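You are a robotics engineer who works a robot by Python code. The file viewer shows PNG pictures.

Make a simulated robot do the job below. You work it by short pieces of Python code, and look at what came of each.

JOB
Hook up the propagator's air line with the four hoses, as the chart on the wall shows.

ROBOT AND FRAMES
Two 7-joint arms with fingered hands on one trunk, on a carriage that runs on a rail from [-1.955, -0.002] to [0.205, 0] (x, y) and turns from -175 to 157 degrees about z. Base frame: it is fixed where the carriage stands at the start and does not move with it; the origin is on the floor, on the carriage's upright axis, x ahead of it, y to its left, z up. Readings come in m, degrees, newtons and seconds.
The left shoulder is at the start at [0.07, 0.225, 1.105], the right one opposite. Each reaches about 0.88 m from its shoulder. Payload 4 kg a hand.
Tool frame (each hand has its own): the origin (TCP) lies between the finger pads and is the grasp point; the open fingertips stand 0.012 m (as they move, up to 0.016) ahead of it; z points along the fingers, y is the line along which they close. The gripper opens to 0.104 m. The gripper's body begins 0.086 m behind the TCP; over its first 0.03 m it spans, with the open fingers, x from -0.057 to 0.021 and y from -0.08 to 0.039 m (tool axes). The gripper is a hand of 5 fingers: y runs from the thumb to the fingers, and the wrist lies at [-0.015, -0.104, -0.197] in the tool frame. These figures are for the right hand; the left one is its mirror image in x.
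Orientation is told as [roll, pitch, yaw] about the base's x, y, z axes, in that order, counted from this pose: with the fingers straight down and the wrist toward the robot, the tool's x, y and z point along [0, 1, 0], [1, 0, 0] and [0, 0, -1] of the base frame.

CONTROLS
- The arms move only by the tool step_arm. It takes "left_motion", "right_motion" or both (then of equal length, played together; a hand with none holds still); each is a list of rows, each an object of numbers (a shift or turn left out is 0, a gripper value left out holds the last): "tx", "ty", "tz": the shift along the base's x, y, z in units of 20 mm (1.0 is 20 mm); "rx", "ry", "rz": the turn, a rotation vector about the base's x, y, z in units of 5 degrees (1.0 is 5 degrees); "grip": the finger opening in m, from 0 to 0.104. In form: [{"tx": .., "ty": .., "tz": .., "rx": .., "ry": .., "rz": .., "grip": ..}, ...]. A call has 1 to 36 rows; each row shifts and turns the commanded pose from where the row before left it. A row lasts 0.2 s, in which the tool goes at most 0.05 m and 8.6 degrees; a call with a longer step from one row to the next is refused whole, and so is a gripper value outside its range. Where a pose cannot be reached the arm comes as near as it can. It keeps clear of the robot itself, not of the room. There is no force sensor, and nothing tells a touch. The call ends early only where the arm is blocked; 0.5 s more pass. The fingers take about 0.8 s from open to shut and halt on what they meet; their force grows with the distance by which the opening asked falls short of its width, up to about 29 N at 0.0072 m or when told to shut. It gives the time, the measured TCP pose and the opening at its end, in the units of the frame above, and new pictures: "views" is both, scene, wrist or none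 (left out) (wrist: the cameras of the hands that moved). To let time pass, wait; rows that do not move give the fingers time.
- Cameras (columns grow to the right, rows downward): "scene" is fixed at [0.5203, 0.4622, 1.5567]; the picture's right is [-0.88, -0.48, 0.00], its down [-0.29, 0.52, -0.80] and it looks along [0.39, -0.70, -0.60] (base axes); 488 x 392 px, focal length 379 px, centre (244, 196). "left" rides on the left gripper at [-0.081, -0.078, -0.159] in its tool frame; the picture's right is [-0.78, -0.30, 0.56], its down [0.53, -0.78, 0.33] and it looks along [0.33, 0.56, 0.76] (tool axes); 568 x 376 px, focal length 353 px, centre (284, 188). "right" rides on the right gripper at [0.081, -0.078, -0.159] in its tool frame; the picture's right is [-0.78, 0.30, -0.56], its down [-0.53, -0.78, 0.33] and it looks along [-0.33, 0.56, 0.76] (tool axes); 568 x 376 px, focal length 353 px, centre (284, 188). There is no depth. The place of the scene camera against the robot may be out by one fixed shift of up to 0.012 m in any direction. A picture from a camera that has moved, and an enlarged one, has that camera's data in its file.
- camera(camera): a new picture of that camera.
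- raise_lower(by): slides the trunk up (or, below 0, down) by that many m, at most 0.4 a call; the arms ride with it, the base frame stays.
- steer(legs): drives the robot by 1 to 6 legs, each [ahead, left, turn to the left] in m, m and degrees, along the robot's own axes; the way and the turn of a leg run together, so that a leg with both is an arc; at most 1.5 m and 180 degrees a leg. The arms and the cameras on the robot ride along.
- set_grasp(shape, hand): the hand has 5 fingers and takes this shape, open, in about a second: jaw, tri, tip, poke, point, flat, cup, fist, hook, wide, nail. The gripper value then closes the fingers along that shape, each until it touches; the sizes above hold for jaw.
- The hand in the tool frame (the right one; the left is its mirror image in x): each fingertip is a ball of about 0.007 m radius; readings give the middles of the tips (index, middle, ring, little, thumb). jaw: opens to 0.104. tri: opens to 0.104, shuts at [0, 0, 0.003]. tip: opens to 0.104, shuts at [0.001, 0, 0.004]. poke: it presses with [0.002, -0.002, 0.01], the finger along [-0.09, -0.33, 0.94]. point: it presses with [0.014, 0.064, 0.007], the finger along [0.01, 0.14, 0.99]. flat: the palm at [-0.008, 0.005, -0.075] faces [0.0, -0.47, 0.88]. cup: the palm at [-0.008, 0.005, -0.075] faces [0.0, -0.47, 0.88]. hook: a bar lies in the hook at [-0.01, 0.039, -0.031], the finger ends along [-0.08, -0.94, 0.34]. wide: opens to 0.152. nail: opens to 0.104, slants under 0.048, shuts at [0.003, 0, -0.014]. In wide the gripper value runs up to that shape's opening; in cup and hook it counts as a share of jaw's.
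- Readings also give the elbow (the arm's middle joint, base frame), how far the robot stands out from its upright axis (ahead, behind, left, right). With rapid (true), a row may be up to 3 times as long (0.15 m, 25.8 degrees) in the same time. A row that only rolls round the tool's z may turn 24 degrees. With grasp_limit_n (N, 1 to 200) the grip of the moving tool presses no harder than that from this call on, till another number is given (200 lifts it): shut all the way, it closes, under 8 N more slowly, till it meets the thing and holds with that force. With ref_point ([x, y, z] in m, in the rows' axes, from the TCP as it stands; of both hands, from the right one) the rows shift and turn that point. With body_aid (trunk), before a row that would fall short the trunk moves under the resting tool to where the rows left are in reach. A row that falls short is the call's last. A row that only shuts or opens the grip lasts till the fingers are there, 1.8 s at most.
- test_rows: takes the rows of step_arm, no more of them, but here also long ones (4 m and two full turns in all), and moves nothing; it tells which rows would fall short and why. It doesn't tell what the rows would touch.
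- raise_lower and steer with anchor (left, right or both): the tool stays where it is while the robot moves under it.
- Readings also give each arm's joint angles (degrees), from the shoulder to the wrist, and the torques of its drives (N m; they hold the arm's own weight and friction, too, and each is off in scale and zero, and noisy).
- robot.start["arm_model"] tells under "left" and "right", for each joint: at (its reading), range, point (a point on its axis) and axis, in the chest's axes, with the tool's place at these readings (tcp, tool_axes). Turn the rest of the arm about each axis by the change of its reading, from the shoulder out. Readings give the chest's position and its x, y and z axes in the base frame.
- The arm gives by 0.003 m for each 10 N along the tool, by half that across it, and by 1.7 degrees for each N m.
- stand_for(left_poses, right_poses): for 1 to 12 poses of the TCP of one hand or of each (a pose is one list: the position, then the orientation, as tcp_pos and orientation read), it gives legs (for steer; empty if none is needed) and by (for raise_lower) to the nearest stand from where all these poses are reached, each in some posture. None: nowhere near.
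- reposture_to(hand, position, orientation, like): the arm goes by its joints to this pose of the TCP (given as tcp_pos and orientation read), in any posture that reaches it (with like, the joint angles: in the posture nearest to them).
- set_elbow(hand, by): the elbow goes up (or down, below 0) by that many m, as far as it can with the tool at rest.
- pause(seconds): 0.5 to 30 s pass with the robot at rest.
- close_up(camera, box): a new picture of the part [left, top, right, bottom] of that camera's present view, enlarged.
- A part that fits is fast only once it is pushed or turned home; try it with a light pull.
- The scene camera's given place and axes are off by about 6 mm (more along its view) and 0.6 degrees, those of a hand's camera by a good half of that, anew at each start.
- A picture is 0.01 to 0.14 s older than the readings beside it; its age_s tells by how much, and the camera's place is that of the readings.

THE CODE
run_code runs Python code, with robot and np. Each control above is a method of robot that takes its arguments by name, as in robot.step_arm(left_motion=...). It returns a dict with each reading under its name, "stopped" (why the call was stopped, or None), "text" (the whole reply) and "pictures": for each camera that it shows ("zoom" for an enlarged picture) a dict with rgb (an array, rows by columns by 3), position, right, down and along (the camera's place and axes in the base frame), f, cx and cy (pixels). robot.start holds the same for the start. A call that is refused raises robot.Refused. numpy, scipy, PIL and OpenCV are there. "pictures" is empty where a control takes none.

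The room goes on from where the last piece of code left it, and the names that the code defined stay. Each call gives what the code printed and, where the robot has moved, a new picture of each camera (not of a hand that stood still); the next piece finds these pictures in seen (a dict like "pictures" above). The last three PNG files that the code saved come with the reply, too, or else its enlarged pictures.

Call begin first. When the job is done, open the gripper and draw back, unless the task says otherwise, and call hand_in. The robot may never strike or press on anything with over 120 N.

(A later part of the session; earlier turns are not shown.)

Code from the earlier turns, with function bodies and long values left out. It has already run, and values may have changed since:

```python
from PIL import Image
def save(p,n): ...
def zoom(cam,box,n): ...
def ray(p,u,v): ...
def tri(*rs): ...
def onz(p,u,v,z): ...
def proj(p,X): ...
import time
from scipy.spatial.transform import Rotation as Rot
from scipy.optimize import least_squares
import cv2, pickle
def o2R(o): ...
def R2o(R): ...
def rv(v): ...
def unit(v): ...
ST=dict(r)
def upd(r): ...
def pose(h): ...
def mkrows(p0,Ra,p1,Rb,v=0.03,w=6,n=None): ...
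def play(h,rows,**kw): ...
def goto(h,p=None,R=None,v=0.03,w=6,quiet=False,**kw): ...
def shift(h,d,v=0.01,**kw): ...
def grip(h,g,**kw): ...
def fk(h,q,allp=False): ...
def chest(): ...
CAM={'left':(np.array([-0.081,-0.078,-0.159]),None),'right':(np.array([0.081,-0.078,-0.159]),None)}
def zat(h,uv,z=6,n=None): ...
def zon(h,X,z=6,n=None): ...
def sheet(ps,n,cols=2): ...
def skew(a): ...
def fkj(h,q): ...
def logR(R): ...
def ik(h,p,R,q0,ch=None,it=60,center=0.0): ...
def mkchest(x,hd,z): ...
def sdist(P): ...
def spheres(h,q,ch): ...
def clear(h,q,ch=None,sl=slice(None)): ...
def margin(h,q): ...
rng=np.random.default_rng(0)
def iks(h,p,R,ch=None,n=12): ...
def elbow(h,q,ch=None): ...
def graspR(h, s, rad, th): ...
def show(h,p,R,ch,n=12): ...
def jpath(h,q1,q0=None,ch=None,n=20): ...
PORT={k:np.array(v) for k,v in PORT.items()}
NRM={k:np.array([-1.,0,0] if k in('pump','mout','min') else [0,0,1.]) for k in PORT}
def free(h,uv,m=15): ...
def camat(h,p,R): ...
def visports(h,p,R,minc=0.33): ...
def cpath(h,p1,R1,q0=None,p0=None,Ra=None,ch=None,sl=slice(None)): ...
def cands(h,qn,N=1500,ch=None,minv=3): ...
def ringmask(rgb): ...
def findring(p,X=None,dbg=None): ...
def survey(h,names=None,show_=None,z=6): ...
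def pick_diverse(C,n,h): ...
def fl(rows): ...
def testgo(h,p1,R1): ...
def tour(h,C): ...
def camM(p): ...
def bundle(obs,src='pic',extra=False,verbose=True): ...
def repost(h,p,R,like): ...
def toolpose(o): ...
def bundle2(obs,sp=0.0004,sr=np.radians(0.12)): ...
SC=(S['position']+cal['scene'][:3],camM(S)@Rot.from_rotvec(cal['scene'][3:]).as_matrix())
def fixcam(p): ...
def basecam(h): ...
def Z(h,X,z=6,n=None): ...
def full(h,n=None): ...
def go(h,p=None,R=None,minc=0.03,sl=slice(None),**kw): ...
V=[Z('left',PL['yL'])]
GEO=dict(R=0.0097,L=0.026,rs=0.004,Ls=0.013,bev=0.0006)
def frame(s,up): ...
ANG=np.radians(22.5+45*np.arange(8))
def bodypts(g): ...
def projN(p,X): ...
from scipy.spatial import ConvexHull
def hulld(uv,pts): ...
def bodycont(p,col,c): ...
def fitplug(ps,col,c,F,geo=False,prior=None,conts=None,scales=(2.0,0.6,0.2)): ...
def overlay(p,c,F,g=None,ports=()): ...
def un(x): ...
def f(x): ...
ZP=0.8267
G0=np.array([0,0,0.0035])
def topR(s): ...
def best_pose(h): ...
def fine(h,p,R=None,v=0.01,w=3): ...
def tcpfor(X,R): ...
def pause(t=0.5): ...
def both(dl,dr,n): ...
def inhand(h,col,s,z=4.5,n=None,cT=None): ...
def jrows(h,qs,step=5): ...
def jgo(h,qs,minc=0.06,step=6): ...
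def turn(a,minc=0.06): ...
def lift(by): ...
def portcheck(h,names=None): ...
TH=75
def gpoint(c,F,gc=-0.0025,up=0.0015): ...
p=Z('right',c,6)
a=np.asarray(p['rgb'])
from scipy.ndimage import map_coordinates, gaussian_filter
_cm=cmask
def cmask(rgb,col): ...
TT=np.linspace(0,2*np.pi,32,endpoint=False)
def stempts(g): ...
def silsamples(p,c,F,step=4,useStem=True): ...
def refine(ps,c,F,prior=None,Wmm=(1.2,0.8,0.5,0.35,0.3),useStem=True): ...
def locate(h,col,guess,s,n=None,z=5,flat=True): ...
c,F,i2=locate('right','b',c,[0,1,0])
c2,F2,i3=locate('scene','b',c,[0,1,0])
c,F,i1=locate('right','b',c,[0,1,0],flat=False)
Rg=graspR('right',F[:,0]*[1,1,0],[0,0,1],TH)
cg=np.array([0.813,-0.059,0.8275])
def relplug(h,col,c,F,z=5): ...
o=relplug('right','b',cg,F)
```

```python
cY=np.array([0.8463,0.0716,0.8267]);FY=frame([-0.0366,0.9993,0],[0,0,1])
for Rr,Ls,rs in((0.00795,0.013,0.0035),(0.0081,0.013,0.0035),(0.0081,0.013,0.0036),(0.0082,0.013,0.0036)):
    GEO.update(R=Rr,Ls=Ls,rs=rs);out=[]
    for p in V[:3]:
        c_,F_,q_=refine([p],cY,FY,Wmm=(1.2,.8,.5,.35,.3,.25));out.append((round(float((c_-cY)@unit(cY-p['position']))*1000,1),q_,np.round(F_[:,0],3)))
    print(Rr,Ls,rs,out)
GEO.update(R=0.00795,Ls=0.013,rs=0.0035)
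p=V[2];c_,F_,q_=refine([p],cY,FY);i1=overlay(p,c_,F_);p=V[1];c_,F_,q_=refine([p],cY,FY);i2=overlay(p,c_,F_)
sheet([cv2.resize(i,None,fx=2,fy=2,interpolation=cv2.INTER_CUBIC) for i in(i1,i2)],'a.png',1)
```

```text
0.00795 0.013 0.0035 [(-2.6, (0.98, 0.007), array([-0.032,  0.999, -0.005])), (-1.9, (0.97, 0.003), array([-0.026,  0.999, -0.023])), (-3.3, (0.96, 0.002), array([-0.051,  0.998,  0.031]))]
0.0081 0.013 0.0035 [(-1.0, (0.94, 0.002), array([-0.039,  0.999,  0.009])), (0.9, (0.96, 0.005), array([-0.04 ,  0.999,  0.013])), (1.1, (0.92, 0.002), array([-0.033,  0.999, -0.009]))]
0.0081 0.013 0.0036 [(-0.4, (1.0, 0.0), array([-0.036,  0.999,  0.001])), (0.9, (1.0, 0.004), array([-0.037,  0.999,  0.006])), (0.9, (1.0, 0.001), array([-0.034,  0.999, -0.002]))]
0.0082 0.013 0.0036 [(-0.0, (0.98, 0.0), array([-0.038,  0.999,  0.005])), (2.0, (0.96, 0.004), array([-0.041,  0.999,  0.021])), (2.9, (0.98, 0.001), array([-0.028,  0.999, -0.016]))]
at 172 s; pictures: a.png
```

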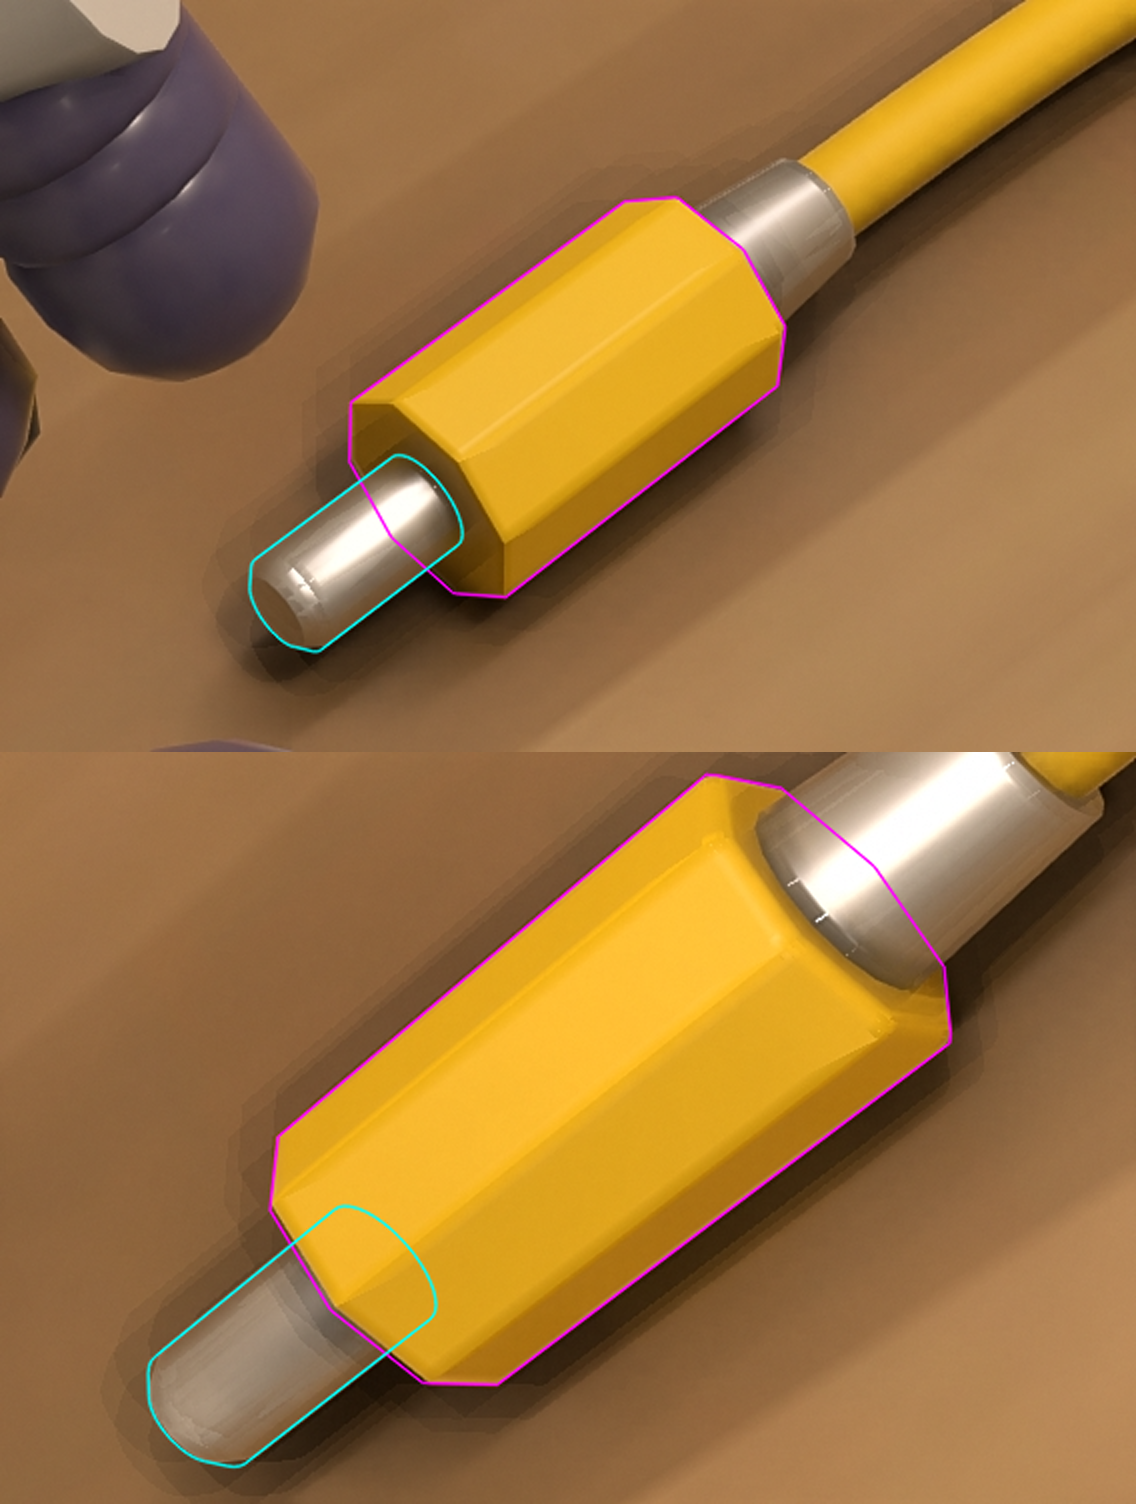

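```python
GEO.update(R=0.00808,Ls=0.013,rs=0.0036)
o=relplug('right','b',o[0],o[1]);e=o[6]+o[7]@G0-gpoint(o[0],o[1]);print(o[0],o[1][:,0],o[4],'grasp pt - want',np.round(e*1000,1))
Rg=graspR('right',[0.015,1,0],[0,0,1],TH)
play('right',mkrows(np.zeros(3),o[7],-e,Rg,0.005,2))
o=relplug('right','b',o[0],o[1]);e=o[6]+o[7]@G0-gpoint(o[0],o[1]);print(o[0],o[1][:,0],o[4],'grasp pt - want',np.round(e*1000,1),o[3][:,0])
Image.fromarray(o[5]).save('a.png')
```

```text
[ 0.8121 -0.0584  0.8276] [0.0219 0.9998 0.003 ] (0.97, 0.002) grasp pt - want [ 1.1 -1.   4.7]
[ 0.8122 -0.0588  0.8282] [0.0206 0.9998 0.0008] (0.97, 0.002) grasp pt - want [0.4 0.5 2.2] [ 0.9646 -0.0012  0.2636]
at 173 s; pictures: scene, right, a.png
```

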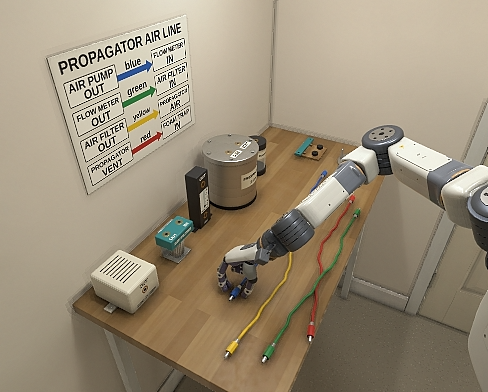

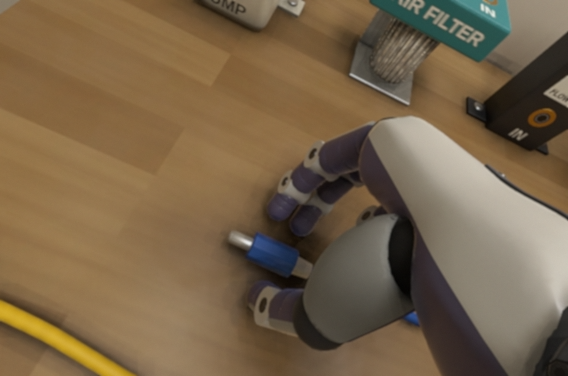

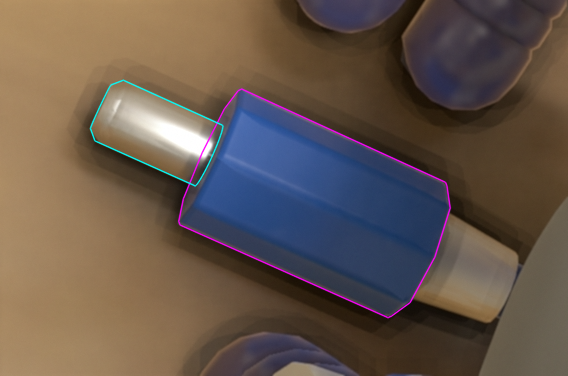

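```python
shift('right',[0,-0.0003,-0.0015]);pause(0.5)
o=relplug('right','b',o[0],o[1]);e=o[6]+o[7]@G0-gpoint(o[0],o[1]);print(o[0],o[4],'grasp pt - want',np.round(e*1000,1),ST['right_fingertips'])
grip('right',0.0);pause(1.0);print(ST['right_opening'],ST['right_fingertips'])
o=relplug('right','b',o[0],o[1]);print('tool',o[2]*1000,o[3][:,0],o[3][:,2],o[4])
sheet([o[5],Z('scene',o[0])],'a.png')
```

```text
[ 0.8125 -0.0591  0.8275] (0.98, 0.004) grasp pt - want [0.8 0.3 2.3] [[0.0086, 0.0238, 0.0035], [-0.0093, 0.0229, 0.0032], [-0.0248, -0.0069, -0.0542], [-0.0361, -0.0084, -0.0616], [0.0001, -0.0248, 0.0035]]
opening 0.0115 [[0.008, 0.0118, 0.0033], [-0.0063, 0.0125, 0.0027], [-0.0255, -0.0068, -0.0612], [-0.0354, -0.0082, -0.0665], [0.0006, -0.01, 0.0018]]
0.0092 [[0.0106, 0.0121, 0.0038], [-0.0079, 0.0118, 0.0033], [-0.0245, -0.0049, -0.0652], [-0.0371, -0.0054, -0.0706], [0.0053, -0.0091, 0.0018]]
tool [7.6177 1.11   5.914 ] [0.8999 0.0211 0.4355] [ 0.4051  0.3291 -0.853 ] (0.78, 0.044)
at 177 s; pictures: scene, right, a.png
```

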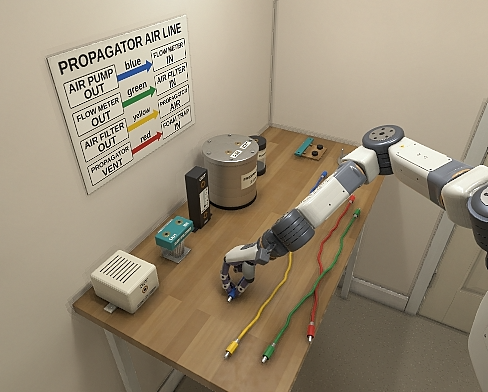

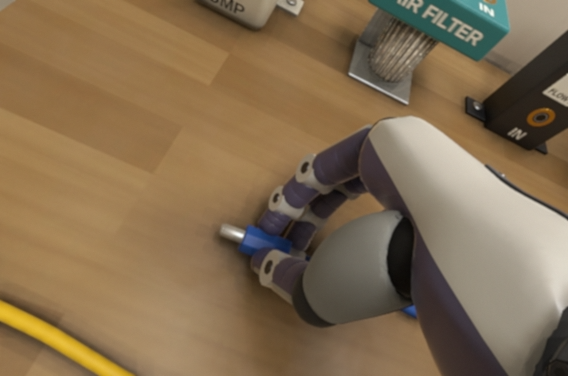

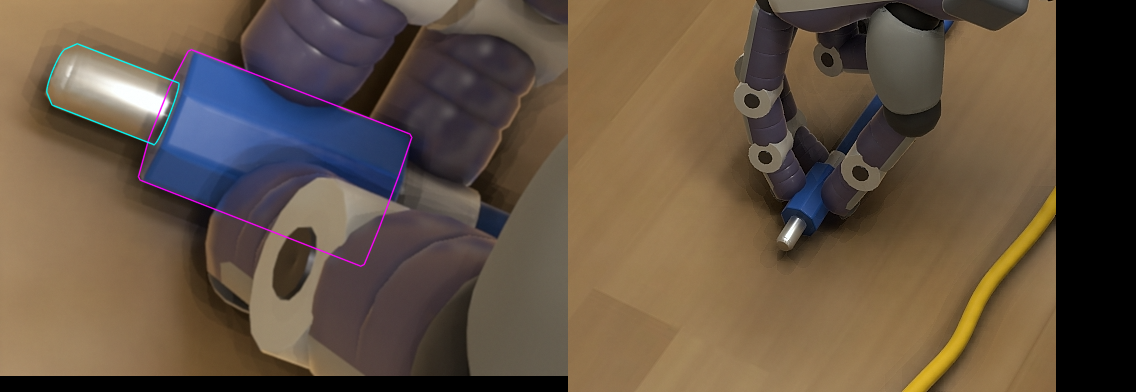

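```python
IH={}
def held(h,col,z=5,second=None,wide=False):
    tp,R=pose(h);cT,FT=IH[h];p=Z(h,tp+R@(cT+FT[:,0]*0.004),z);tp,R=p['TP'],p['TR'];c=tp+R@cT;F=R@FT;best=None
    pr=lambda cc,FF:np.r_[((cc-tp)@R[:,1]-cT[1])*1000*0.1]
    starts=[(c,F),(c,F@rv([15,0,0])),(c,F@rv([-15,0,0])),(c,Rot.from_rotvec(R[:,1]*.17).as_matrix()@F),(c,Rot.from_rotvec(-R[:,1]*.17).as_matrix()@F)]
    try:
        ct,_=bodycont(p,col,c);o=fitplug([p],col,c,F,conts=[ct],prior=lambda cc,FF:pr(cc,FF)*5);starts.append((o[0],o[1]))
    except Exception as ex:pass
    res=[]
    for c0,F0 in starts:
        o=refine([p],c0,F0,pr,Wmm=(2.5,1.8,1.2,.8,.5,.35,.3));res.append(o)
    res.sort(key=lambda o:-o[2][0]+o[2][1]);c,F,q_=res[0]
    IH[h]=(R.T@(c-tp),R.T@F);cT,FT=IH[h];tip=cT+FT[:,0]*0.026
    print(h,'held c',np.round(cT*1000,1),'s',np.round(FT[:,0],3),'tip',np.round(tip*1000,1),q_,'alt tips',[(np.round(R.T@(o[0]+o[1][:,0]*.026-tp)*1000,1).tolist(),o[2][0]) for o in res[1:3]])
    return p,c,F
IH['right']=(o[2],o[3])
shift('right',[0,0,0.01],0.003);shift('right',[0,0,0.04],0.01);pause(0.5);print(ST['right_opening'],ST['right_fingertips'])
p,c,F=held('right','b');ps=Z('scene',c)
sheet([overlay(p,c,F),overlay(ps,c,F)],'a.png')
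```

```text
0.0086 [[0.0091, 0.0123, 0.0046], [-0.0097, 0.0109, 0.0032], [-0.0246, -0.0041, -0.0662], [-0.0368, -0.0055, -0.0712], [0.0053, -0.0091, 0.0018]]
right held c [6.  2.4 9.6] s [ 0.954 -0.034  0.299] tip [30.8  1.5 17.4] (0.84, 0.004) alt tips [([30.8, 1.5, 17.4], 0.83), ([30.8, 1.5, 17.4], 0.83)]
at 180 s; pictures: scene, right, a.png
```

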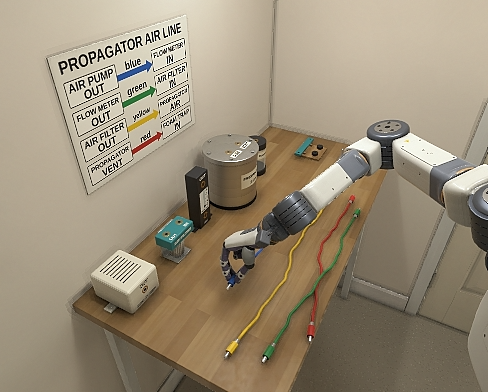

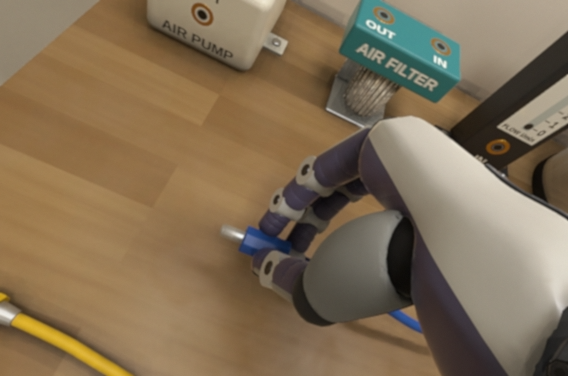

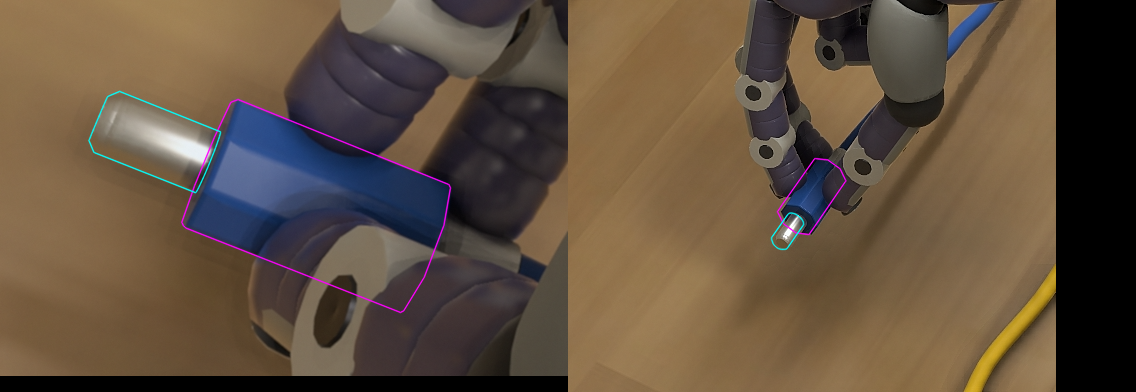

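```python
pause(4);print(ST['right_opening'],ST['right_fingertips'])
p,c,F=held('right','b');ps=Z('scene',c)
c2,F2,q_=refine([ps],c,F,prior=lambda cc,FF:np.r_[(cc-c)@ps['along']*1000,logR(FF@F.T)*20]);print((c2-c)*1000,q_)
def big(im,k=2,box=None):
    if box:im=im[box[1]:box[3],box[0]:box[2]]
    return cv2.resize(im,None,fx=k,fy=k,interpolation=cv2.INTER_CUBIC)
sheet([overlay(p,c,F),big(np.asarray(ps['rgb']),3,(160,130,340,260))],'a.png')
```

```text
0.0076 [[0.0091, 0.0123, 0.0046], [-0.0101, 0.0122, 0.004], [-0.0246, -0.0041, -0.0662], [-0.0368, -0.0055, -0.0712], [0.0042, -0.0077, 0.0022]]
right held c [ 5.6  2.8 10.3] s [ 0.962 -0.065  0.266] tip [30.6  1.1 17.2] (0.84, 0.002) alt tips [([30.6, 1.1, 17.2], 0.84), ([30.6, 1.1, 17.2], 0.83)]
[-1.0747 -0.6641  0.0909] (0.6, 0.003)
at 184 s; pictures: scene, a.png
```

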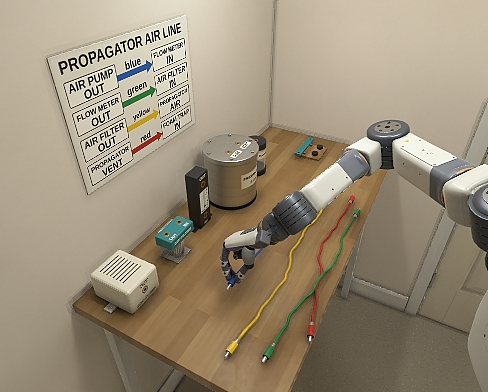

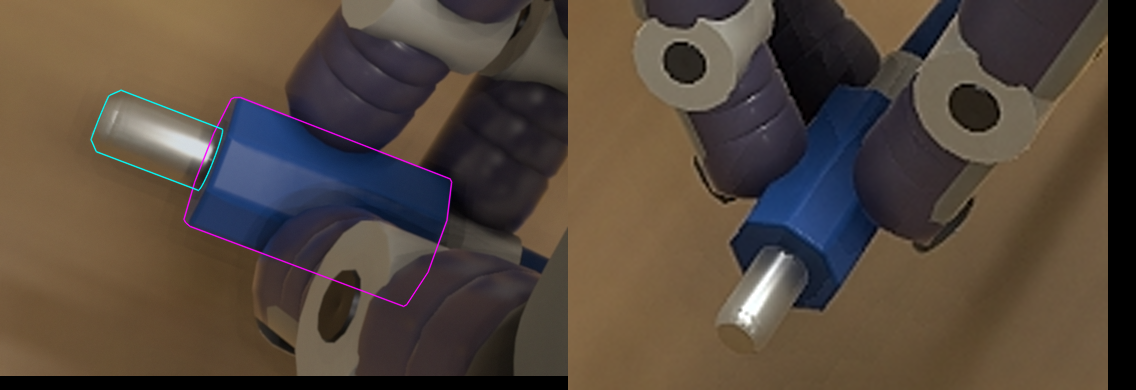

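```python
shift('right',[0,0,0.8285-c[2]],0.01)
grip('right',0.03);pause(0.5);shift('right',[0,0,0.012],0.006)
c,F,i1=locate('right','b',[0.812,-0.055,ZP],[0,1,0]);Image.fromarray(i1).save('a.png')
print(ST['right_fingertips'])
```

```text
opening 0.0304 [[0.0078, 0.0228, 0.0038], [-0.0088, 0.0221, 0.0039], [-0.0254, -0.0061, -0.0584], [-0.0369, -0.0082, -0.0631], [0.0009, -0.0228, 0.0027]]
right b c [ 0.8132 -0.0531  0.8267] s [-0.0311  0.9995  0.0002] roll 0.5 (0.96, 0.048) rel tcp [  2.   10.1 -23.4]
[[0.0078, 0.0228, 0.0038], [-0.0088, 0.0221, 0.0039], [-0.0255, -0.0075, -0.0554], [-0.0355, -0.0082, -0.062], [0.0009, -0.0228, 0.0027]]
at 189 s; pictures: scene, right, a.png
```

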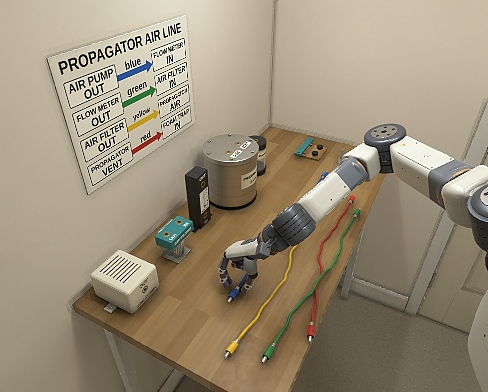

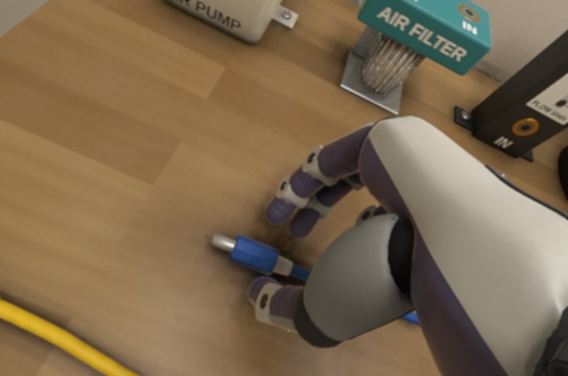

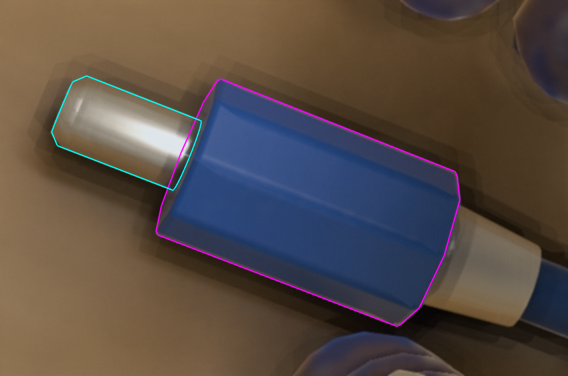

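```python
def pickR(h,s,th=87,roll=3):
    R=graspR(h,unit(np.array(s)*[1,1,0]),[0,0,1],th);a=unit(np.array(s)*[1,1,0])
    R1=Rot.from_rotvec(a*np.radians(roll)).as_matrix()@R;R2=Rot.from_rotvec(-a*np.radians(roll)).as_matrix()@R
    return R1 if R1[2,1]>R2[2,1] else R2
GC=-0.0075
def settle_pick(h,col,c,F,th=87,gc=GC,up=0.0006,n=3,roll=3):
    for k in range(n+1):
        o=relplug(h,col,c,F);c,F=o[0],o[1];want=gpoint(c,F,gc,up);e=o[6]+o[7]@G0-want;Rg=pickR(h,F[:,0],th,roll)
        print(' plug',c,np.round(F[:,0],3),o[4],'err',np.round(e*1000,1),'deg',np.round(np.degrees(logR(o[7]@Rg.T)),1))
        if k==n or (np.abs(e).max()<0.0007 and np.linalg.norm(logR(o[7]@Rg.T))<0.02):break
        d=tcpfor(want,Rg)-o[6]
        if k>0:d[2]=max(d[2],-0.001)
        play(h,mkrows(np.zeros(3),o[7],d,Rg,0.006,2))
    IH[h]=(o[2],o[3]);return o
Rg=pickR('right',F[:,0]);goto('right',tcpfor(gpoint(c,F,GC,0.012),Rg),Rg,v=0.01,w=3)
o=settle_pick('right','b',c,F,n=2);Image.fromarray(o[5]).save('a.png');print(ST['right_fingertips'])
```

```text
right at [ 0.8142 -0.0589  0.842 ] [2.9, -2.6, 1.9] err mm [ 0.9  1.9 -0.2] deg 0.43 q [64.5, 67.2, -82.9, 118.3, -146.6, 70.8, -93.2]
 plug [ 0.8131 -0.0522  0.8275] [-0.034  0.999  0.009] (0.99, 0.002) err [ 1.   1.6 10.9] deg [-0.1  0.3 -0.1]
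 plug [ 0.8138 -0.053   0.8268] [-0.033  0.999  0.003] (1.0, 0.002) err [ 0.6 -0.5  1.4] deg [ 0.2 -0.1  0.1]
 plug [ 0.8138 -0.0525  0.8285] [-0.035  0.999  0.007] (1.0, 0.003) err [0.3 0.1 1.9] deg [-0.1  0.   0. ]
[[0.0078, 0.0228, 0.0038], [-0.0088, 0.0221, 0.0039], [-0.0255, -0.0075, -0.0554], [-0.0355, -0.0082, -0.062], [-0.0008, -0.022, 0.0028]]
at 191 s; pictures: scene, right, a.png
```

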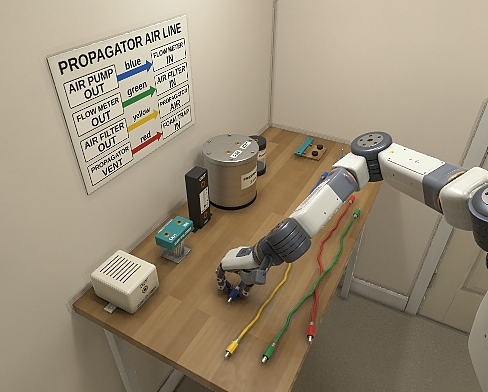

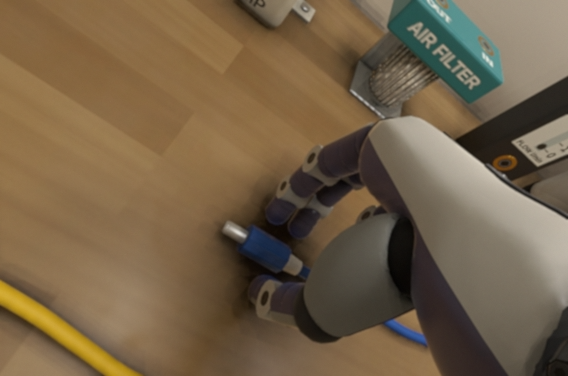

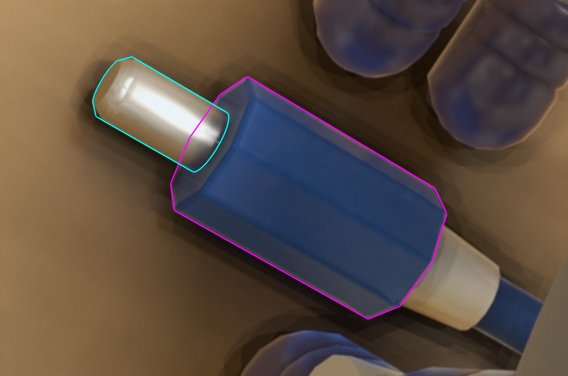

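```python
grip('right',0.0);pause(0.5);print(ST['right_opening'],ST['right_fingertips'])
p0_,c,F=held('right','b')
shift('right',[0,0,0.01],0.004);shift('right',[0,0,0.04],0.01);print(ST['right_opening'],ST['right_fingertips'])
p,c,F=held('right','b');i1=overlay(p,c,F)
pause(4);print(ST['right_opening'],ST['right_fingertips'])
p,c,F=held('right','b');ps=Z('scene',c)
sheet([i1,overlay(p,c,F),big(np.asarray(ps['rgb']),3,(160,130,340,260))],'a.png')
```

```text
opening 0.0062 [[0.0081, 0.0092, 0.0049], [-0.0093, 0.0092, 0.0027], [-0.025, -0.0075, -0.0583], [-0.0362, -0.0088, -0.0635], [-0.0015, -0.0133, 0.002]]
0.0027 [[0.0108, 0.0091, 0.0052], [-0.0093, 0.0092, 0.0027], [-0.0248, -0.0068, -0.0624], [-0.0358, -0.0085, -0.0674], [-0.0015, -0.0133, 0.002]]
right held c [ 7.7 -2.4  6.2] s [ 0.986 -0.165  0.031] tip [33.4 -6.7  7. ] (0.85, 0.024) alt tips [([29.5, 1.8, 17.1], 0.55), ([30.3, 3.3, 16.6], 0.53)]
0.002 [[0.009, 0.0091, 0.0045], [-0.009, 0.0089, 0.0021], [-0.0248, -0.0047, -0.0653], [-0.0369, -0.0063, -0.0692], [-0.0015, -0.0133, 0.002]]
right held c [ 6.1 -0.6  9.2] s [ 0.969 -0.222 -0.11 ] tip [31.3 -6.4  6.4] (0.8, 0.017) alt tips [([31.4, -6.2, 6.9], 0.8), ([31.2, -6.3, 6.6], 0.78)]
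0.0021 [[0.009, 0.0091, 0.0045], [-0.0113, 0.0083, 0.0032], [-0.0248, -0.0047, -0.0653], [-0.0369, -0.0063, -0.0692], [-0.0019, -0.0127, 0.0025]]
right held c [ 5.4 -0.7  8.8] s [ 0.99  -0.123  0.061] tip [31.1 -4.  10.4] (0.79, 0.033) alt tips [([30.9, -6.0, 5.3], 0.78), ([31.1, -3.9, 10.6], 0.78)]
at 200 s; pictures: scene, right, a.png
```

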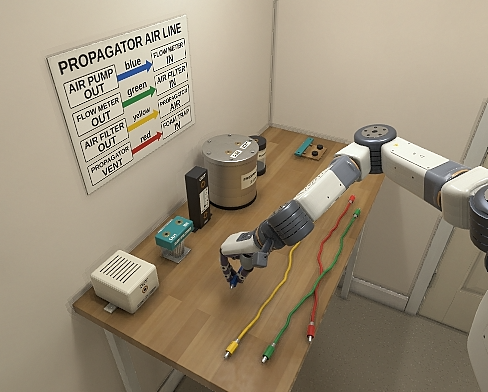

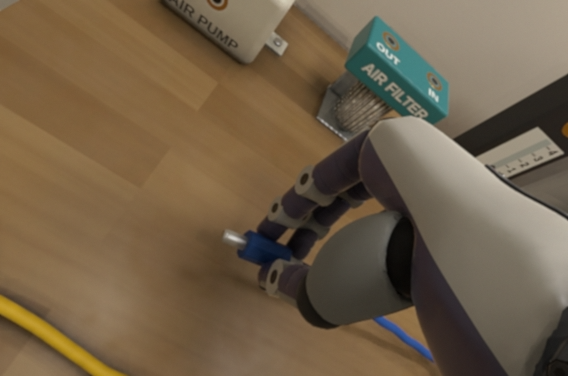

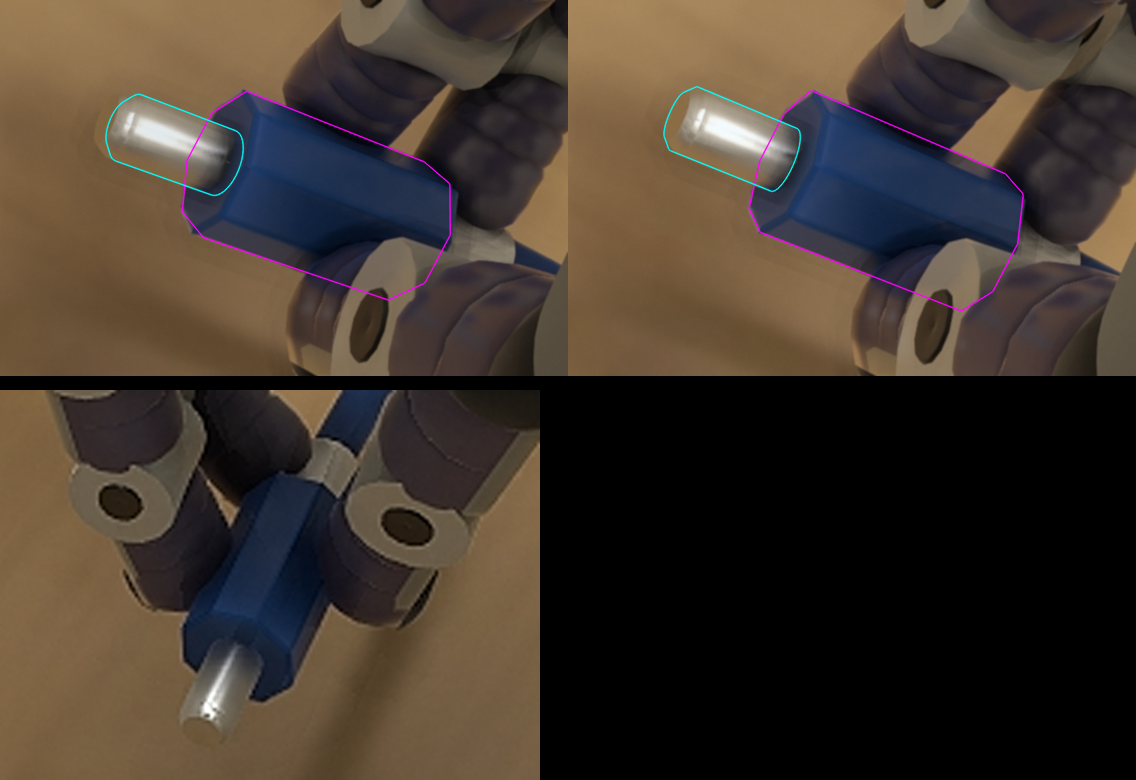

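```python
def edgesamples(p,c,F,step):
    g=GEO;cam=F.T@(p['position']-c);Xs=[];Ns=[];Ks=[];H,W=p['rgb'].shape[:2]
    st=stempts(g);suv=projN(p,st@F.T+c);front=cam[0]>g['L']/2;back=cam[0]<-g['L']/2
    fer=projN(p,np.concatenate([np.c_[np.full(32,x),r_*np.cos(TT),r_*np.sin(TT)] for x,r_ in((-0.013,0.0056),(-0.023,0.0046))])@F.T+c)
    bp=bodypts(g);buv=projN(p,bp@F.T+c);cen=buv.mean(0)
    def add(A,B,kind,inside):
        ua,ub=projN(p,np.array([A,B])@F.T+c);L=np.linalg.norm(ub-ua)
        if L<1.5:return
        n=max(1,int(L/step));t=(np.arange(n)+.5)/n;X=A+t[:,None]*(B-A);u=ua+t[:,None]*(ub-ua);d=(ub-ua)/L;N=np.array([d[1],-d[0]])
        if N@(ua-inside)<0:N=-N
        ok=(u[:,0]>6)&(u[:,1]>6)&(u[:,0]<W-6)&(u[:,1]<H-6)
        if kind==2:
            if not front:ok&=hulld(buv,u)>2
            else:ok&=X[:,0]>g['L']/2+0.0005
        else:
            ok&=(hulld(suv,u)>2)|((not front)&(X[:,0]<g['L']/2-0.001));ok&=(hulld(fer,u)>2)|((not back)&(X[:,0]>-g['L']/2+0.001))
        Xs.append(X[ok]);Ns.append(np.tile(N,(ok.sum(),1)));Ks.append(np.full(ok.sum(),kind))
    hv=ConvexHull(buv).vertices
    for a,b in zip(hv,np.roll(hv,-1)):add(bp[a],bp[b],0,cen)
    fa=np.radians(45*np.arange(8));vis=(cam[1]*np.cos(fa)+cam[2]*np.sin(fa)-0.0075)/np.linalg.norm(cam)>0.12
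    V_=np.c_[np.zeros(8),g['R']*np.cos(ANG),g['R']*np.sin(ANG)]*0.995;ex=np.array([g['L']/2-0.0002,0,0])
    for i in range(8):
        if vis[i] and vis[(i+1)%8]:add(V_[i]-ex*.9,V_[i]+ex*.9,1,cen+0.01)
        if vis[i]:
            if (cam[0]-0.013)/np.linalg.norm(cam)>0.15:add(V_[i-1]+ex,V_[i]+ex,1,cen)
            if (-cam[0]-0.013)/np.linalg.norm(cam)>0.15:add(V_[i-1]-ex,V_[i]-ex,1,cen)
    hv=ConvexHull(suv).vertices
    for a,b in zip(hv,np.roll(hv,-1)):add(st[a],st[b],2,suv.mean(0))
    return np.concatenate(Xs),np.concatenate(Ns),np.concatenate(Ks)
def prep(p,col):
    if p.get('col')!=col:
        p['lab']=gaussian_filter(cv2.cvtColor(np.asarray(p['rgb']).astype(np.float32)/255,cv2.COLOR_RGB2Lab),(1,1,0));p['mask']=cmask(p['rgb'],col).astype(np.float32);p['col']=col
        p['dt']=cv2.distanceTransform((1-p['mask']).astype(np.uint8),cv2.DIST_L2,3)
def joint(ps,col,c,F,sig=None,prior=None,Wmm=(2.0,1.4,1.0,0.7,0.5,0.35,0.3),useStem=True,sh=None):
    sig=sig or [0]+[1.0]*(len(ps)-1);n=len(ps);sh=np.zeros((n,2)) if sh is None else sh.copy()
    for p in ps:prep(p,col)
    def off(p,s):return s[0]*p['right']+s[1]*p['down']
    for W in Wmm:
        D=[]
        for p,s in zip(ps,sh):
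            ci=c+off(p,s);sc=p['f']/((ci-p['position'])@p['along'])/1000;X,N,K=edgesamples(p,ci,F,max(1.2,sc*0.5));u=projN(p,X@F.T+ci);w=max(1.5,W*sc);t=np.arange(-np.ceil(w)-1,np.ceil(w)+1.01,0.5)
            S_=u[:,None,:]+t[None,:,None]*N[:,None,:]-0.5
            pr=np.stack([map_coordinates(p['lab'][...,i],[S_[...,1],S_[...,0]],order=1,mode='nearest') for i in range(3)],-1)
            gr=np.linalg.norm(pr[:,2:]-pr[:,:-2],axis=2);tt=t[1:-1];k=np.argmax(np.sqrt(gr)*np.exp(-0.25*(tt/w)**2),1);ar=np.arange(len(k));gm=gr[ar,k]
            kk=np.clip(k,1,len(tt)-2);a_,b_,c_=gr[ar,kk-1],gr[ar,kk],gr[ar,kk+1];dl=np.clip(0.5*(a_-c_)/np.minimum(a_-2*b_+c_,-1e-6),-.5,.5)*0.5
            T=u+(tt[k]+dl)[:,None]*N;wt=np.clip(gm/np.where(K==1,1.2,2.0),0,1)*(k>0)*(k<len(tt)-1)*(gm>0.35)
            dm=map_coordinates(p['dt'],[T[:,1]-.5,T[:,0]-.5],order=1,mode='nearest')/sc
            wt=wt*np.where(K==2,1.0*useStem,np.where(K==1,0.6*(dm<0.3),np.where(dm<max(0.5,1.5/sc),1,0.35*(dm<2))))*min(1,(sc/6))**0.5
            D.append((p,X,N,T,wt,sc,K))
        def un(x):return c+x[:3],F@Rot.from_rotvec(x[3:6]).as_matrix(),sh+x[6:].reshape(n,2)
        def f(x):
            cc,FF,ss=un(x);return np.concatenate([((projN(p,X@FF.T+cc+off(p,s))-T)*N).sum(1)/sc for (p,X,N,T,wt,sc,K),s in zip(D,ss)])
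        wt=np.concatenate([d[4] for d in D]);x=np.zeros(6+2*n);isg=np.repeat([0.25/max(s,0.002) for s in sig],2)
        for it in range(3):
            w_=wt/(1+(f(x)/(W*0.3))**2)**.75
            x=least_squares(lambda x:np.r_[f(x)*w_,(prior(*un(x)[:2]) if prior else []),x[3:6]*0.7,x[:3]*30,un(x)[2].ravel()*1000*isg],x,x_scale=[.001]*3+[.05]*3+[.001]*(2*n),max_nfev=6).x
        r_=f(x);c,F,sh=un(x)
    sc_=wt*np.exp(-(r_/0.1)**2);idx=np.cumsum([0]+[len(d[1]) for d in D])
    return c,F,sh,[round(float(sc_[a:b].sum()),1) for a,b in zip(idx[:-1],idx[1:])]
def multi(ps,col,c,F,sig=None,prior=None,useStem=True,spread=1):
    for p in ps:prep(p,col)
    res=[];st=[(0,0,0),(15,0,0),(-15,0,0)]+([(0,8,0),(0,-8,0),(0,0,8),(0,0,-8),(22,0,0)] if spread else [])
    for a in st:res.append(joint(ps,col,c,F@rv(a),sig,prior,useStem=useStem))
    res.sort(key=lambda o:-sum(o[3]));b=res[0]
    for a in((8,0,0),(-8,0,0),(0,4,0),(0,-4,0),(0,0,4),(0,0,-4)):res.append(joint(ps,col,b[0],b[1]@rv(a),sig,prior,(1,.7,.5,.35,.3),useStem,b[2]))
    res.sort(key=lambda o:-sum(o[3]));return res
def ovl(ps,o,ports=()):
    out=[]
    for p,s in zip(ps,o[2]):
        im=overlay(p,o[0]+s[0]*p['right']+s[1]*p['down'],o[1],ports=ports)
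        if p['cam']=='scene':
            u=proj(p,o[0]+o[1][:,0]*.01).astype(int);x0=np.clip(u[0]-94,0,488-189);y0=np.clip(u[1]-62,0,392-125)
            q=dict(p);q['rgb']=big(np.asarray(p['rgb']).astype(np.uint8),3,(x0,y0,x0+189,y0+125));q.update(f=p['f']*3,cx=(p['cx']-x0)*3,cy=(p['cy']-y0)*3)
            im=overlay(q,o[0]+s[0]*p['right']+s[1]*p['down'],o[1],ports=ports)
        out.append(im)
    return out
t0=time.time()
def rep(res,p,n=3):
    for o in res[:n]:print('  c',np.round(p['TR'].T@(o[0]-p['TP'])*1000,1),'s',np.round(p['TR'].T@o[1][:,0],3),'tip',np.round(p['TR'].T@(o[0]+o[1][:,0]*.026-p['TP'])*1000,1),np.round(o[2].ravel()*1000,1),o[3])
r1=multi([p],'b',c,F);rep(r1,p);print(time.time()-t0)
r2=multi([p,ps],'b',r1[0][0],r1[0][1],[0,1.5]);rep(r2,p);print(time.time()-t0)
sheet(ovl([p],r1[0])+ovl([p,ps],r2[0]),'a.png')
```

```text
c [ 5.9 -1.5  7.3] s [ 0.991 -0.126  0.052] tip [31.6 -4.8  8.6] [ 0. -0.] [127.8]
  c [ 5.9 -1.5  7.3] s [ 0.991 -0.126  0.051] tip [31.6 -4.8  8.6] [ 0. -0.] [127.7]
  c [ 5.9 -1.5  7.3] s [ 0.991 -0.126  0.052] tip [31.6 -4.8  8.6] [ 0. -0.] [127.7]
2.8970346450805664
  c [ 6.  -1.7  6.9] s [ 0.991 -0.124  0.052] tip [31.7 -4.9  8.3] [-0.  -0.   2.   0.1] [130.3, 52.1]
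  c [ 6.  -1.7  6.9] s [ 0.991 -0.124  0.052] tip [31.8 -5.   8.2] [-0.  -0.   2.   0.1] [130.1, 52.0]
  c [ 6.  -1.7  6.9] s [ 0.991 -0.124  0.052] tip [31.8 -5.   8.2] [-0.  -0.   2.   0.1] [130.1, 52.0]
7.714874505996704
at 200 s; pictures: a.png
```

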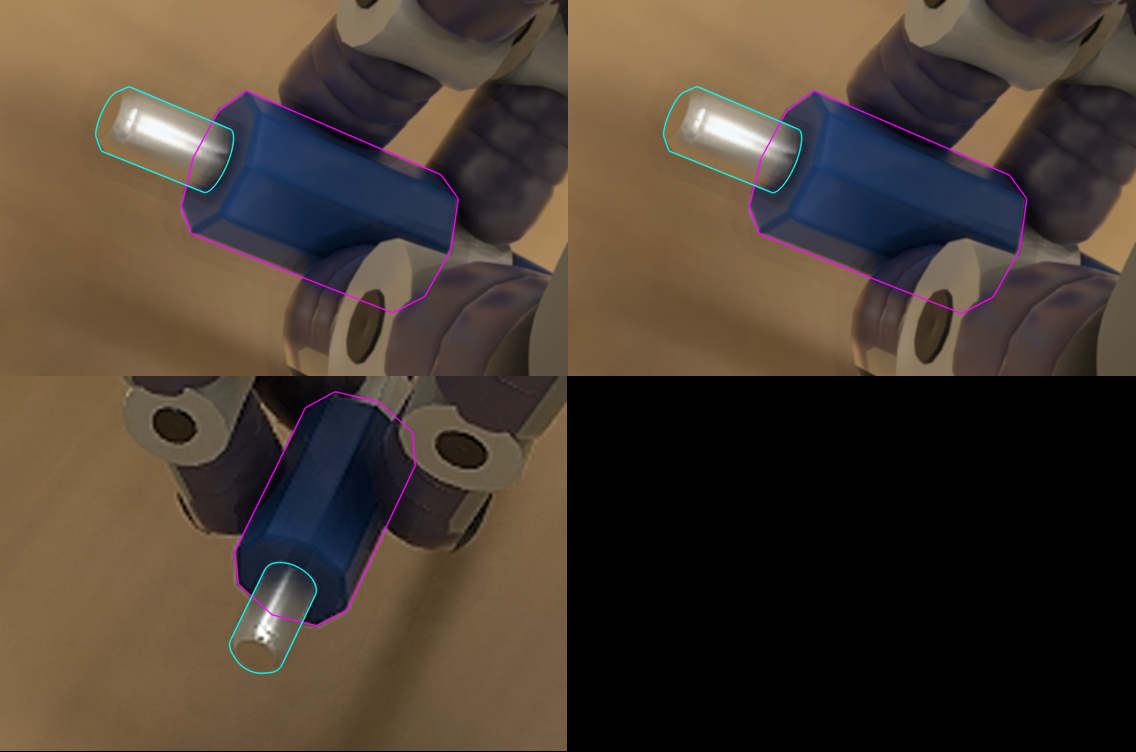

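```python
def held(h,col,z=5,scene=False,spread=1,name=None,quiet=False):
    tp,R=pose(h);cT,FT=IH[h];p=Z(h,tp+R@(cT+FT[:,0]*0.005),z);tp,R=p['TP'],p['TR'];c=tp+R@cT;F=R@FT
    ps=[p]+([Z('scene',c)] if scene else [])
    res=multi(ps,col,c,F,[0,1.5][:len(ps)],spread=spread);rep(res,p,1 if quiet else 2);o=res[0];IH[h]=(R.T@(o[0]-tp),R.T@o[1])
    if name:sheet(ovl(ps,o),name)
    return ps,o
IH['right']=(p['TR'].T@(r2[0][0]-p['TP']),p['TR'].T@r2[0][1])
def plugpose(h,tip,s,rad):
    cT,FT=IH[h];R=frame(s,rad)@frame(FT[:,0],[0,0,-1]).T;return np.array(tip)-R@(cT+FT[:,0]*0.026),R
def portpose(h,k,gap,rad): return plugpose(h,PORT[k]+NRM[k]*gap,-NRM[k],rad)
for ph in(0,15,30,45):
    rad=[0,-np.sin(np.radians(ph)),np.cos(np.radians(ph))]
    p1,R1=portpose('right','pump',0.05,rad);p2,R2=portpose('right','pump',-0.015,rad)
    a=cpath('right',p1,R1);print(ph,a,cpath('right',p2,R2,a[0],p1,R1,sl=slice(1,None)))
```

```text
0 (array([  87.4,   11.7, -107.6,   39.3,  -98.2,  107. ,  -30.6]), np.float64(0.0), 8, (0.062, 'pump', 't2')) (array([  87. ,    8.5, -107.9,   26.9, -100.5,  104.3,  -40.1]), np.float64(0.0264), 8, (0.032, 'pump', 't2'))
15 (array([ 87.2,  24.1, -99.1,  54.6, -96.6,  99.4, -26.3]), np.float64(0.0), 16, (0.053, 'table', 'm1')) (array([  84.6,    4.9, -100.5,    9.4,  -98. ,   95.1,  -52.1]), np.float64(0.0), 7, (0.001, 'pump', 't1'))
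30 (array([ 83.7,  34.4, -90.6,  64.6, -95. ,  90.7, -26.5]), np.float64(0.0), 24, (0.04, 'table', 'i1')) (array([ 84.6,  23. , -91.9,  36.3, -93.7,  89.3, -43.3]), np.float64(0.0), 25, (0.002, 'pump', 't1'))
45 (array([ 77.4,  42.6, -81.9,  70.8, -91.9,  81.1, -30.2]), np.float64(0.0), 25, (0.025, 'table', 'i1')) (array([ 79.9,  32.4, -82.5,  45.7, -89.5,  82. , -45.2]), np.float64(0.0), 33, (0.002, 'pump', 't1'))
at 200 s; pictures: none, as the robot has not moved
```

```python
RAD=[0,-0.5,0.866]
p1,R1=portpose('right','pump',0.05,RAD)
go('right',p1+[0,0,0.01],R1,v=0.015,w=4,minc=0.02);pause(0.5);print(ST['right_opening'],ST['right_fingertips'])
ps,o=held('right','b',scene=True,name='a.png')
```

```text
right at [0.9038 0.0527 0.8737] [-0.9, 29.6, -98.4] err mm [ 0.   0.8 -1. ] deg 0.62 q [71.5, 31.8, -64.8, 65.0, -113.4, 103.5, -28.9]
0.0021 [[0.009, 0.0091, 0.0045], [-0.0113, 0.0083, 0.0032], [-0.0248, -0.0047, -0.0653], [-0.0369, -0.0063, -0.0692], [-0.0019, -0.0127, 0.0025]]
  c [ 5.5 -1.3  7.8] s [ 0.985 -0.17  -0.031] tip [31.1 -5.7  7. ] [ 0.   0.  -0.4 -1.1] [119.6, 30.1]
  c [ 5.5 -1.3  7.8] s [ 0.985 -0.17  -0.031] tip [31.1 -5.7  7. ] [ 0.   0.  -0.4 -1.1] [119.2, 29.7]
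at 206 s; pictures: scene, right, a.png
```

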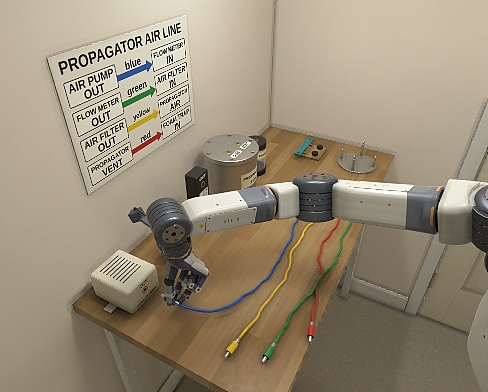

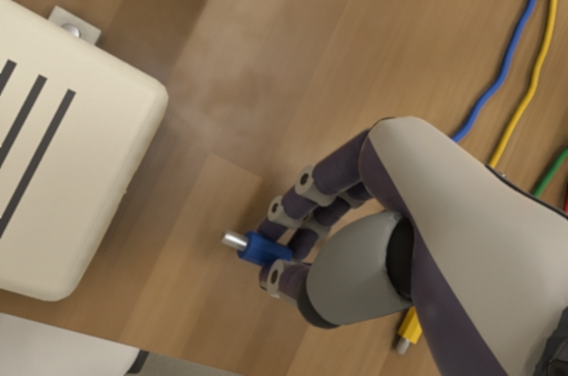

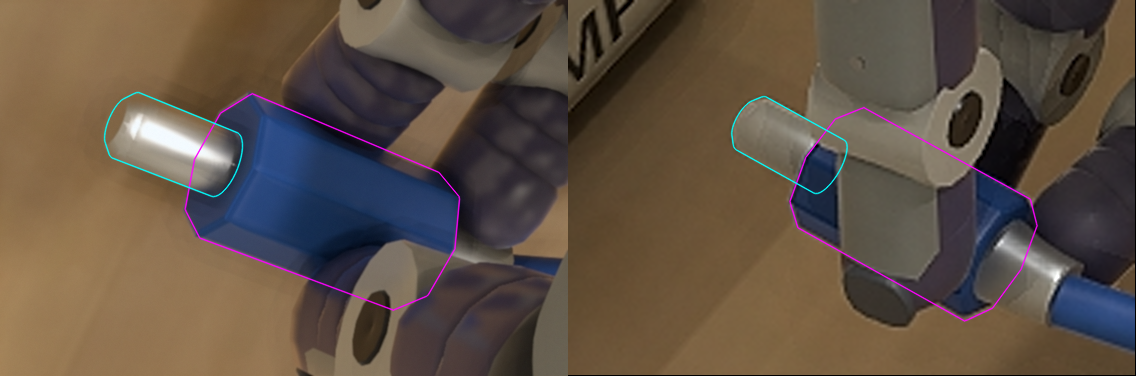

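```python
def segd(P,a,b):
    d=b-a;t=np.clip((P-a)@d/(d@d),0,1);return np.linalg.norm(P-a-t[:,None]*d,axis=1)
def watch_search(h,T,dirs,qo,N=600,dist=(0.33,0.5),q0=None,ch=None,nbest=4,mino=0.06):
    ch=ch if ch is not None else chest();oh='left' if h=='right' else 'right';Po,ro,_=spheres(oh,qo,ch);q0=np.array(ST[h+'_joint angles'] if q0 is None else q0);out=[]
    c,Rc=CAM[h]
    for i in range(N):
        d0=unit(dirs[rng.integers(len(dirs))]);d=unit(d0+rng.normal(0,0.13,3));D=rng.uniform(*dist);cp=T+d*D
        uv=(rng.uniform(330,520),rng.uniform(40,330))
        if h=='right':uv=(568-uv[0],uv[1])
        if not free(h,uv,25):continue
        b=unit([(uv[0]-284)/352.6,(uv[1]-188)/352.6,1]);ax=np.cross(b,-d);M=Rot.from_rotvec(-d*rng.uniform(0,6.28)).as_matrix()@Rot.from_rotvec(unit(ax)*np.arccos(b@-d)).as_matrix()
        R=M@Rc.T;p=cp-R@c
        q,e=ik(h,p,R,q0,ch,it=40,center=0.1)
        if e>5e-4 or margin(h,q)<12:continue
        cl=clear(h,q,ch)
        if cl[0]<0.06:continue
        P,rr,_=spheres(h,q,ch);P=np.r_[P,p[None]];rr=np.r_[rr,0.02];dd=(np.linalg.norm(P[:,None]-Po[None],axis=2)-rr[:,None]-ro[None]).min()
        if dd<mino or (segd(P,T,SC[0])-rr).min()<0.02:continue
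        occ=(segd(Po,T,cp)-ro).min()
        if occ<0.004:continue
        L=T+np.linspace(0.02,D,25)[:,None]*d
        if min(v.min() for v in sdist(L).values())<0.003:continue
        out.append((np.abs(q-q0).max()/100+np.arccos(d@d0)*3+D*2,q,p,R,d,D,round(dd,3),cl))
    out.sort(key=lambda x:x[0])
    for x in out[:nbest]:print(round(x[0],2),np.round(x[1]),x[2],np.round(R2o(x[3])),'dir',np.round(x[4],2),round(x[5],2),x[6],x[7],'path',cpath(h,x[2],x[3],ch=ch)[1:] if q0 is not None else '')
    return out
p2,R2=portpose('right','pump',0.004,RAD);qo=ik('right',p2,R2,ST['right_joint angles'])[0]
W_=watch_search('left',PORT['pump']+NRM['pump']*0.005,[[-0.42,0.9,0.05]],qo,900)
```

```text
1.6 [ 49.  16. -53.  56. -79.  54. -71.] [0.8166 0.257  0.8186] [164.  84. -69.] dir [-0.46  0.89  0.04] 0.43 0.22 (0.095, 'table', 'little') path (np.float64(0.0), 28, (0.095, 'table', 'little'))
1.63 [ 56.  10. -51.  42. -66.  69. -74.] [0.8254 0.2322 0.8695] [ 136.   70. -104.] dir [-0.4   0.91  0.06] 0.4 0.181 (0.069, 'table', 'm1') path (np.float64(0.0), 29, (0.069, 'table', 'm1'))
1.66 [ 54.  19. -53.  51. -70.  68. -73.] [0.7922 0.2886 0.8507] [ 129.   79. -111.] dir [-0.42  0.9   0.07] 0.46 0.248 (0.131, 'table', 'm1') path (np.float64(0.0), 29, (0.131, 'table', 'm1'))
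1.7 [ 57.  20. -55.  50. -58.  82. -62.] [0.7585 0.2711 0.893 ] [ 114.   60. -131.] dir [-0.45  0.89  0.07] 0.45 0.251 (0.114, 'table', 'm1') path (np.float64(0.0), 27, (0.114, 'table', 'm1'))
at 206 s; pictures: none, as the robot has not moved
```

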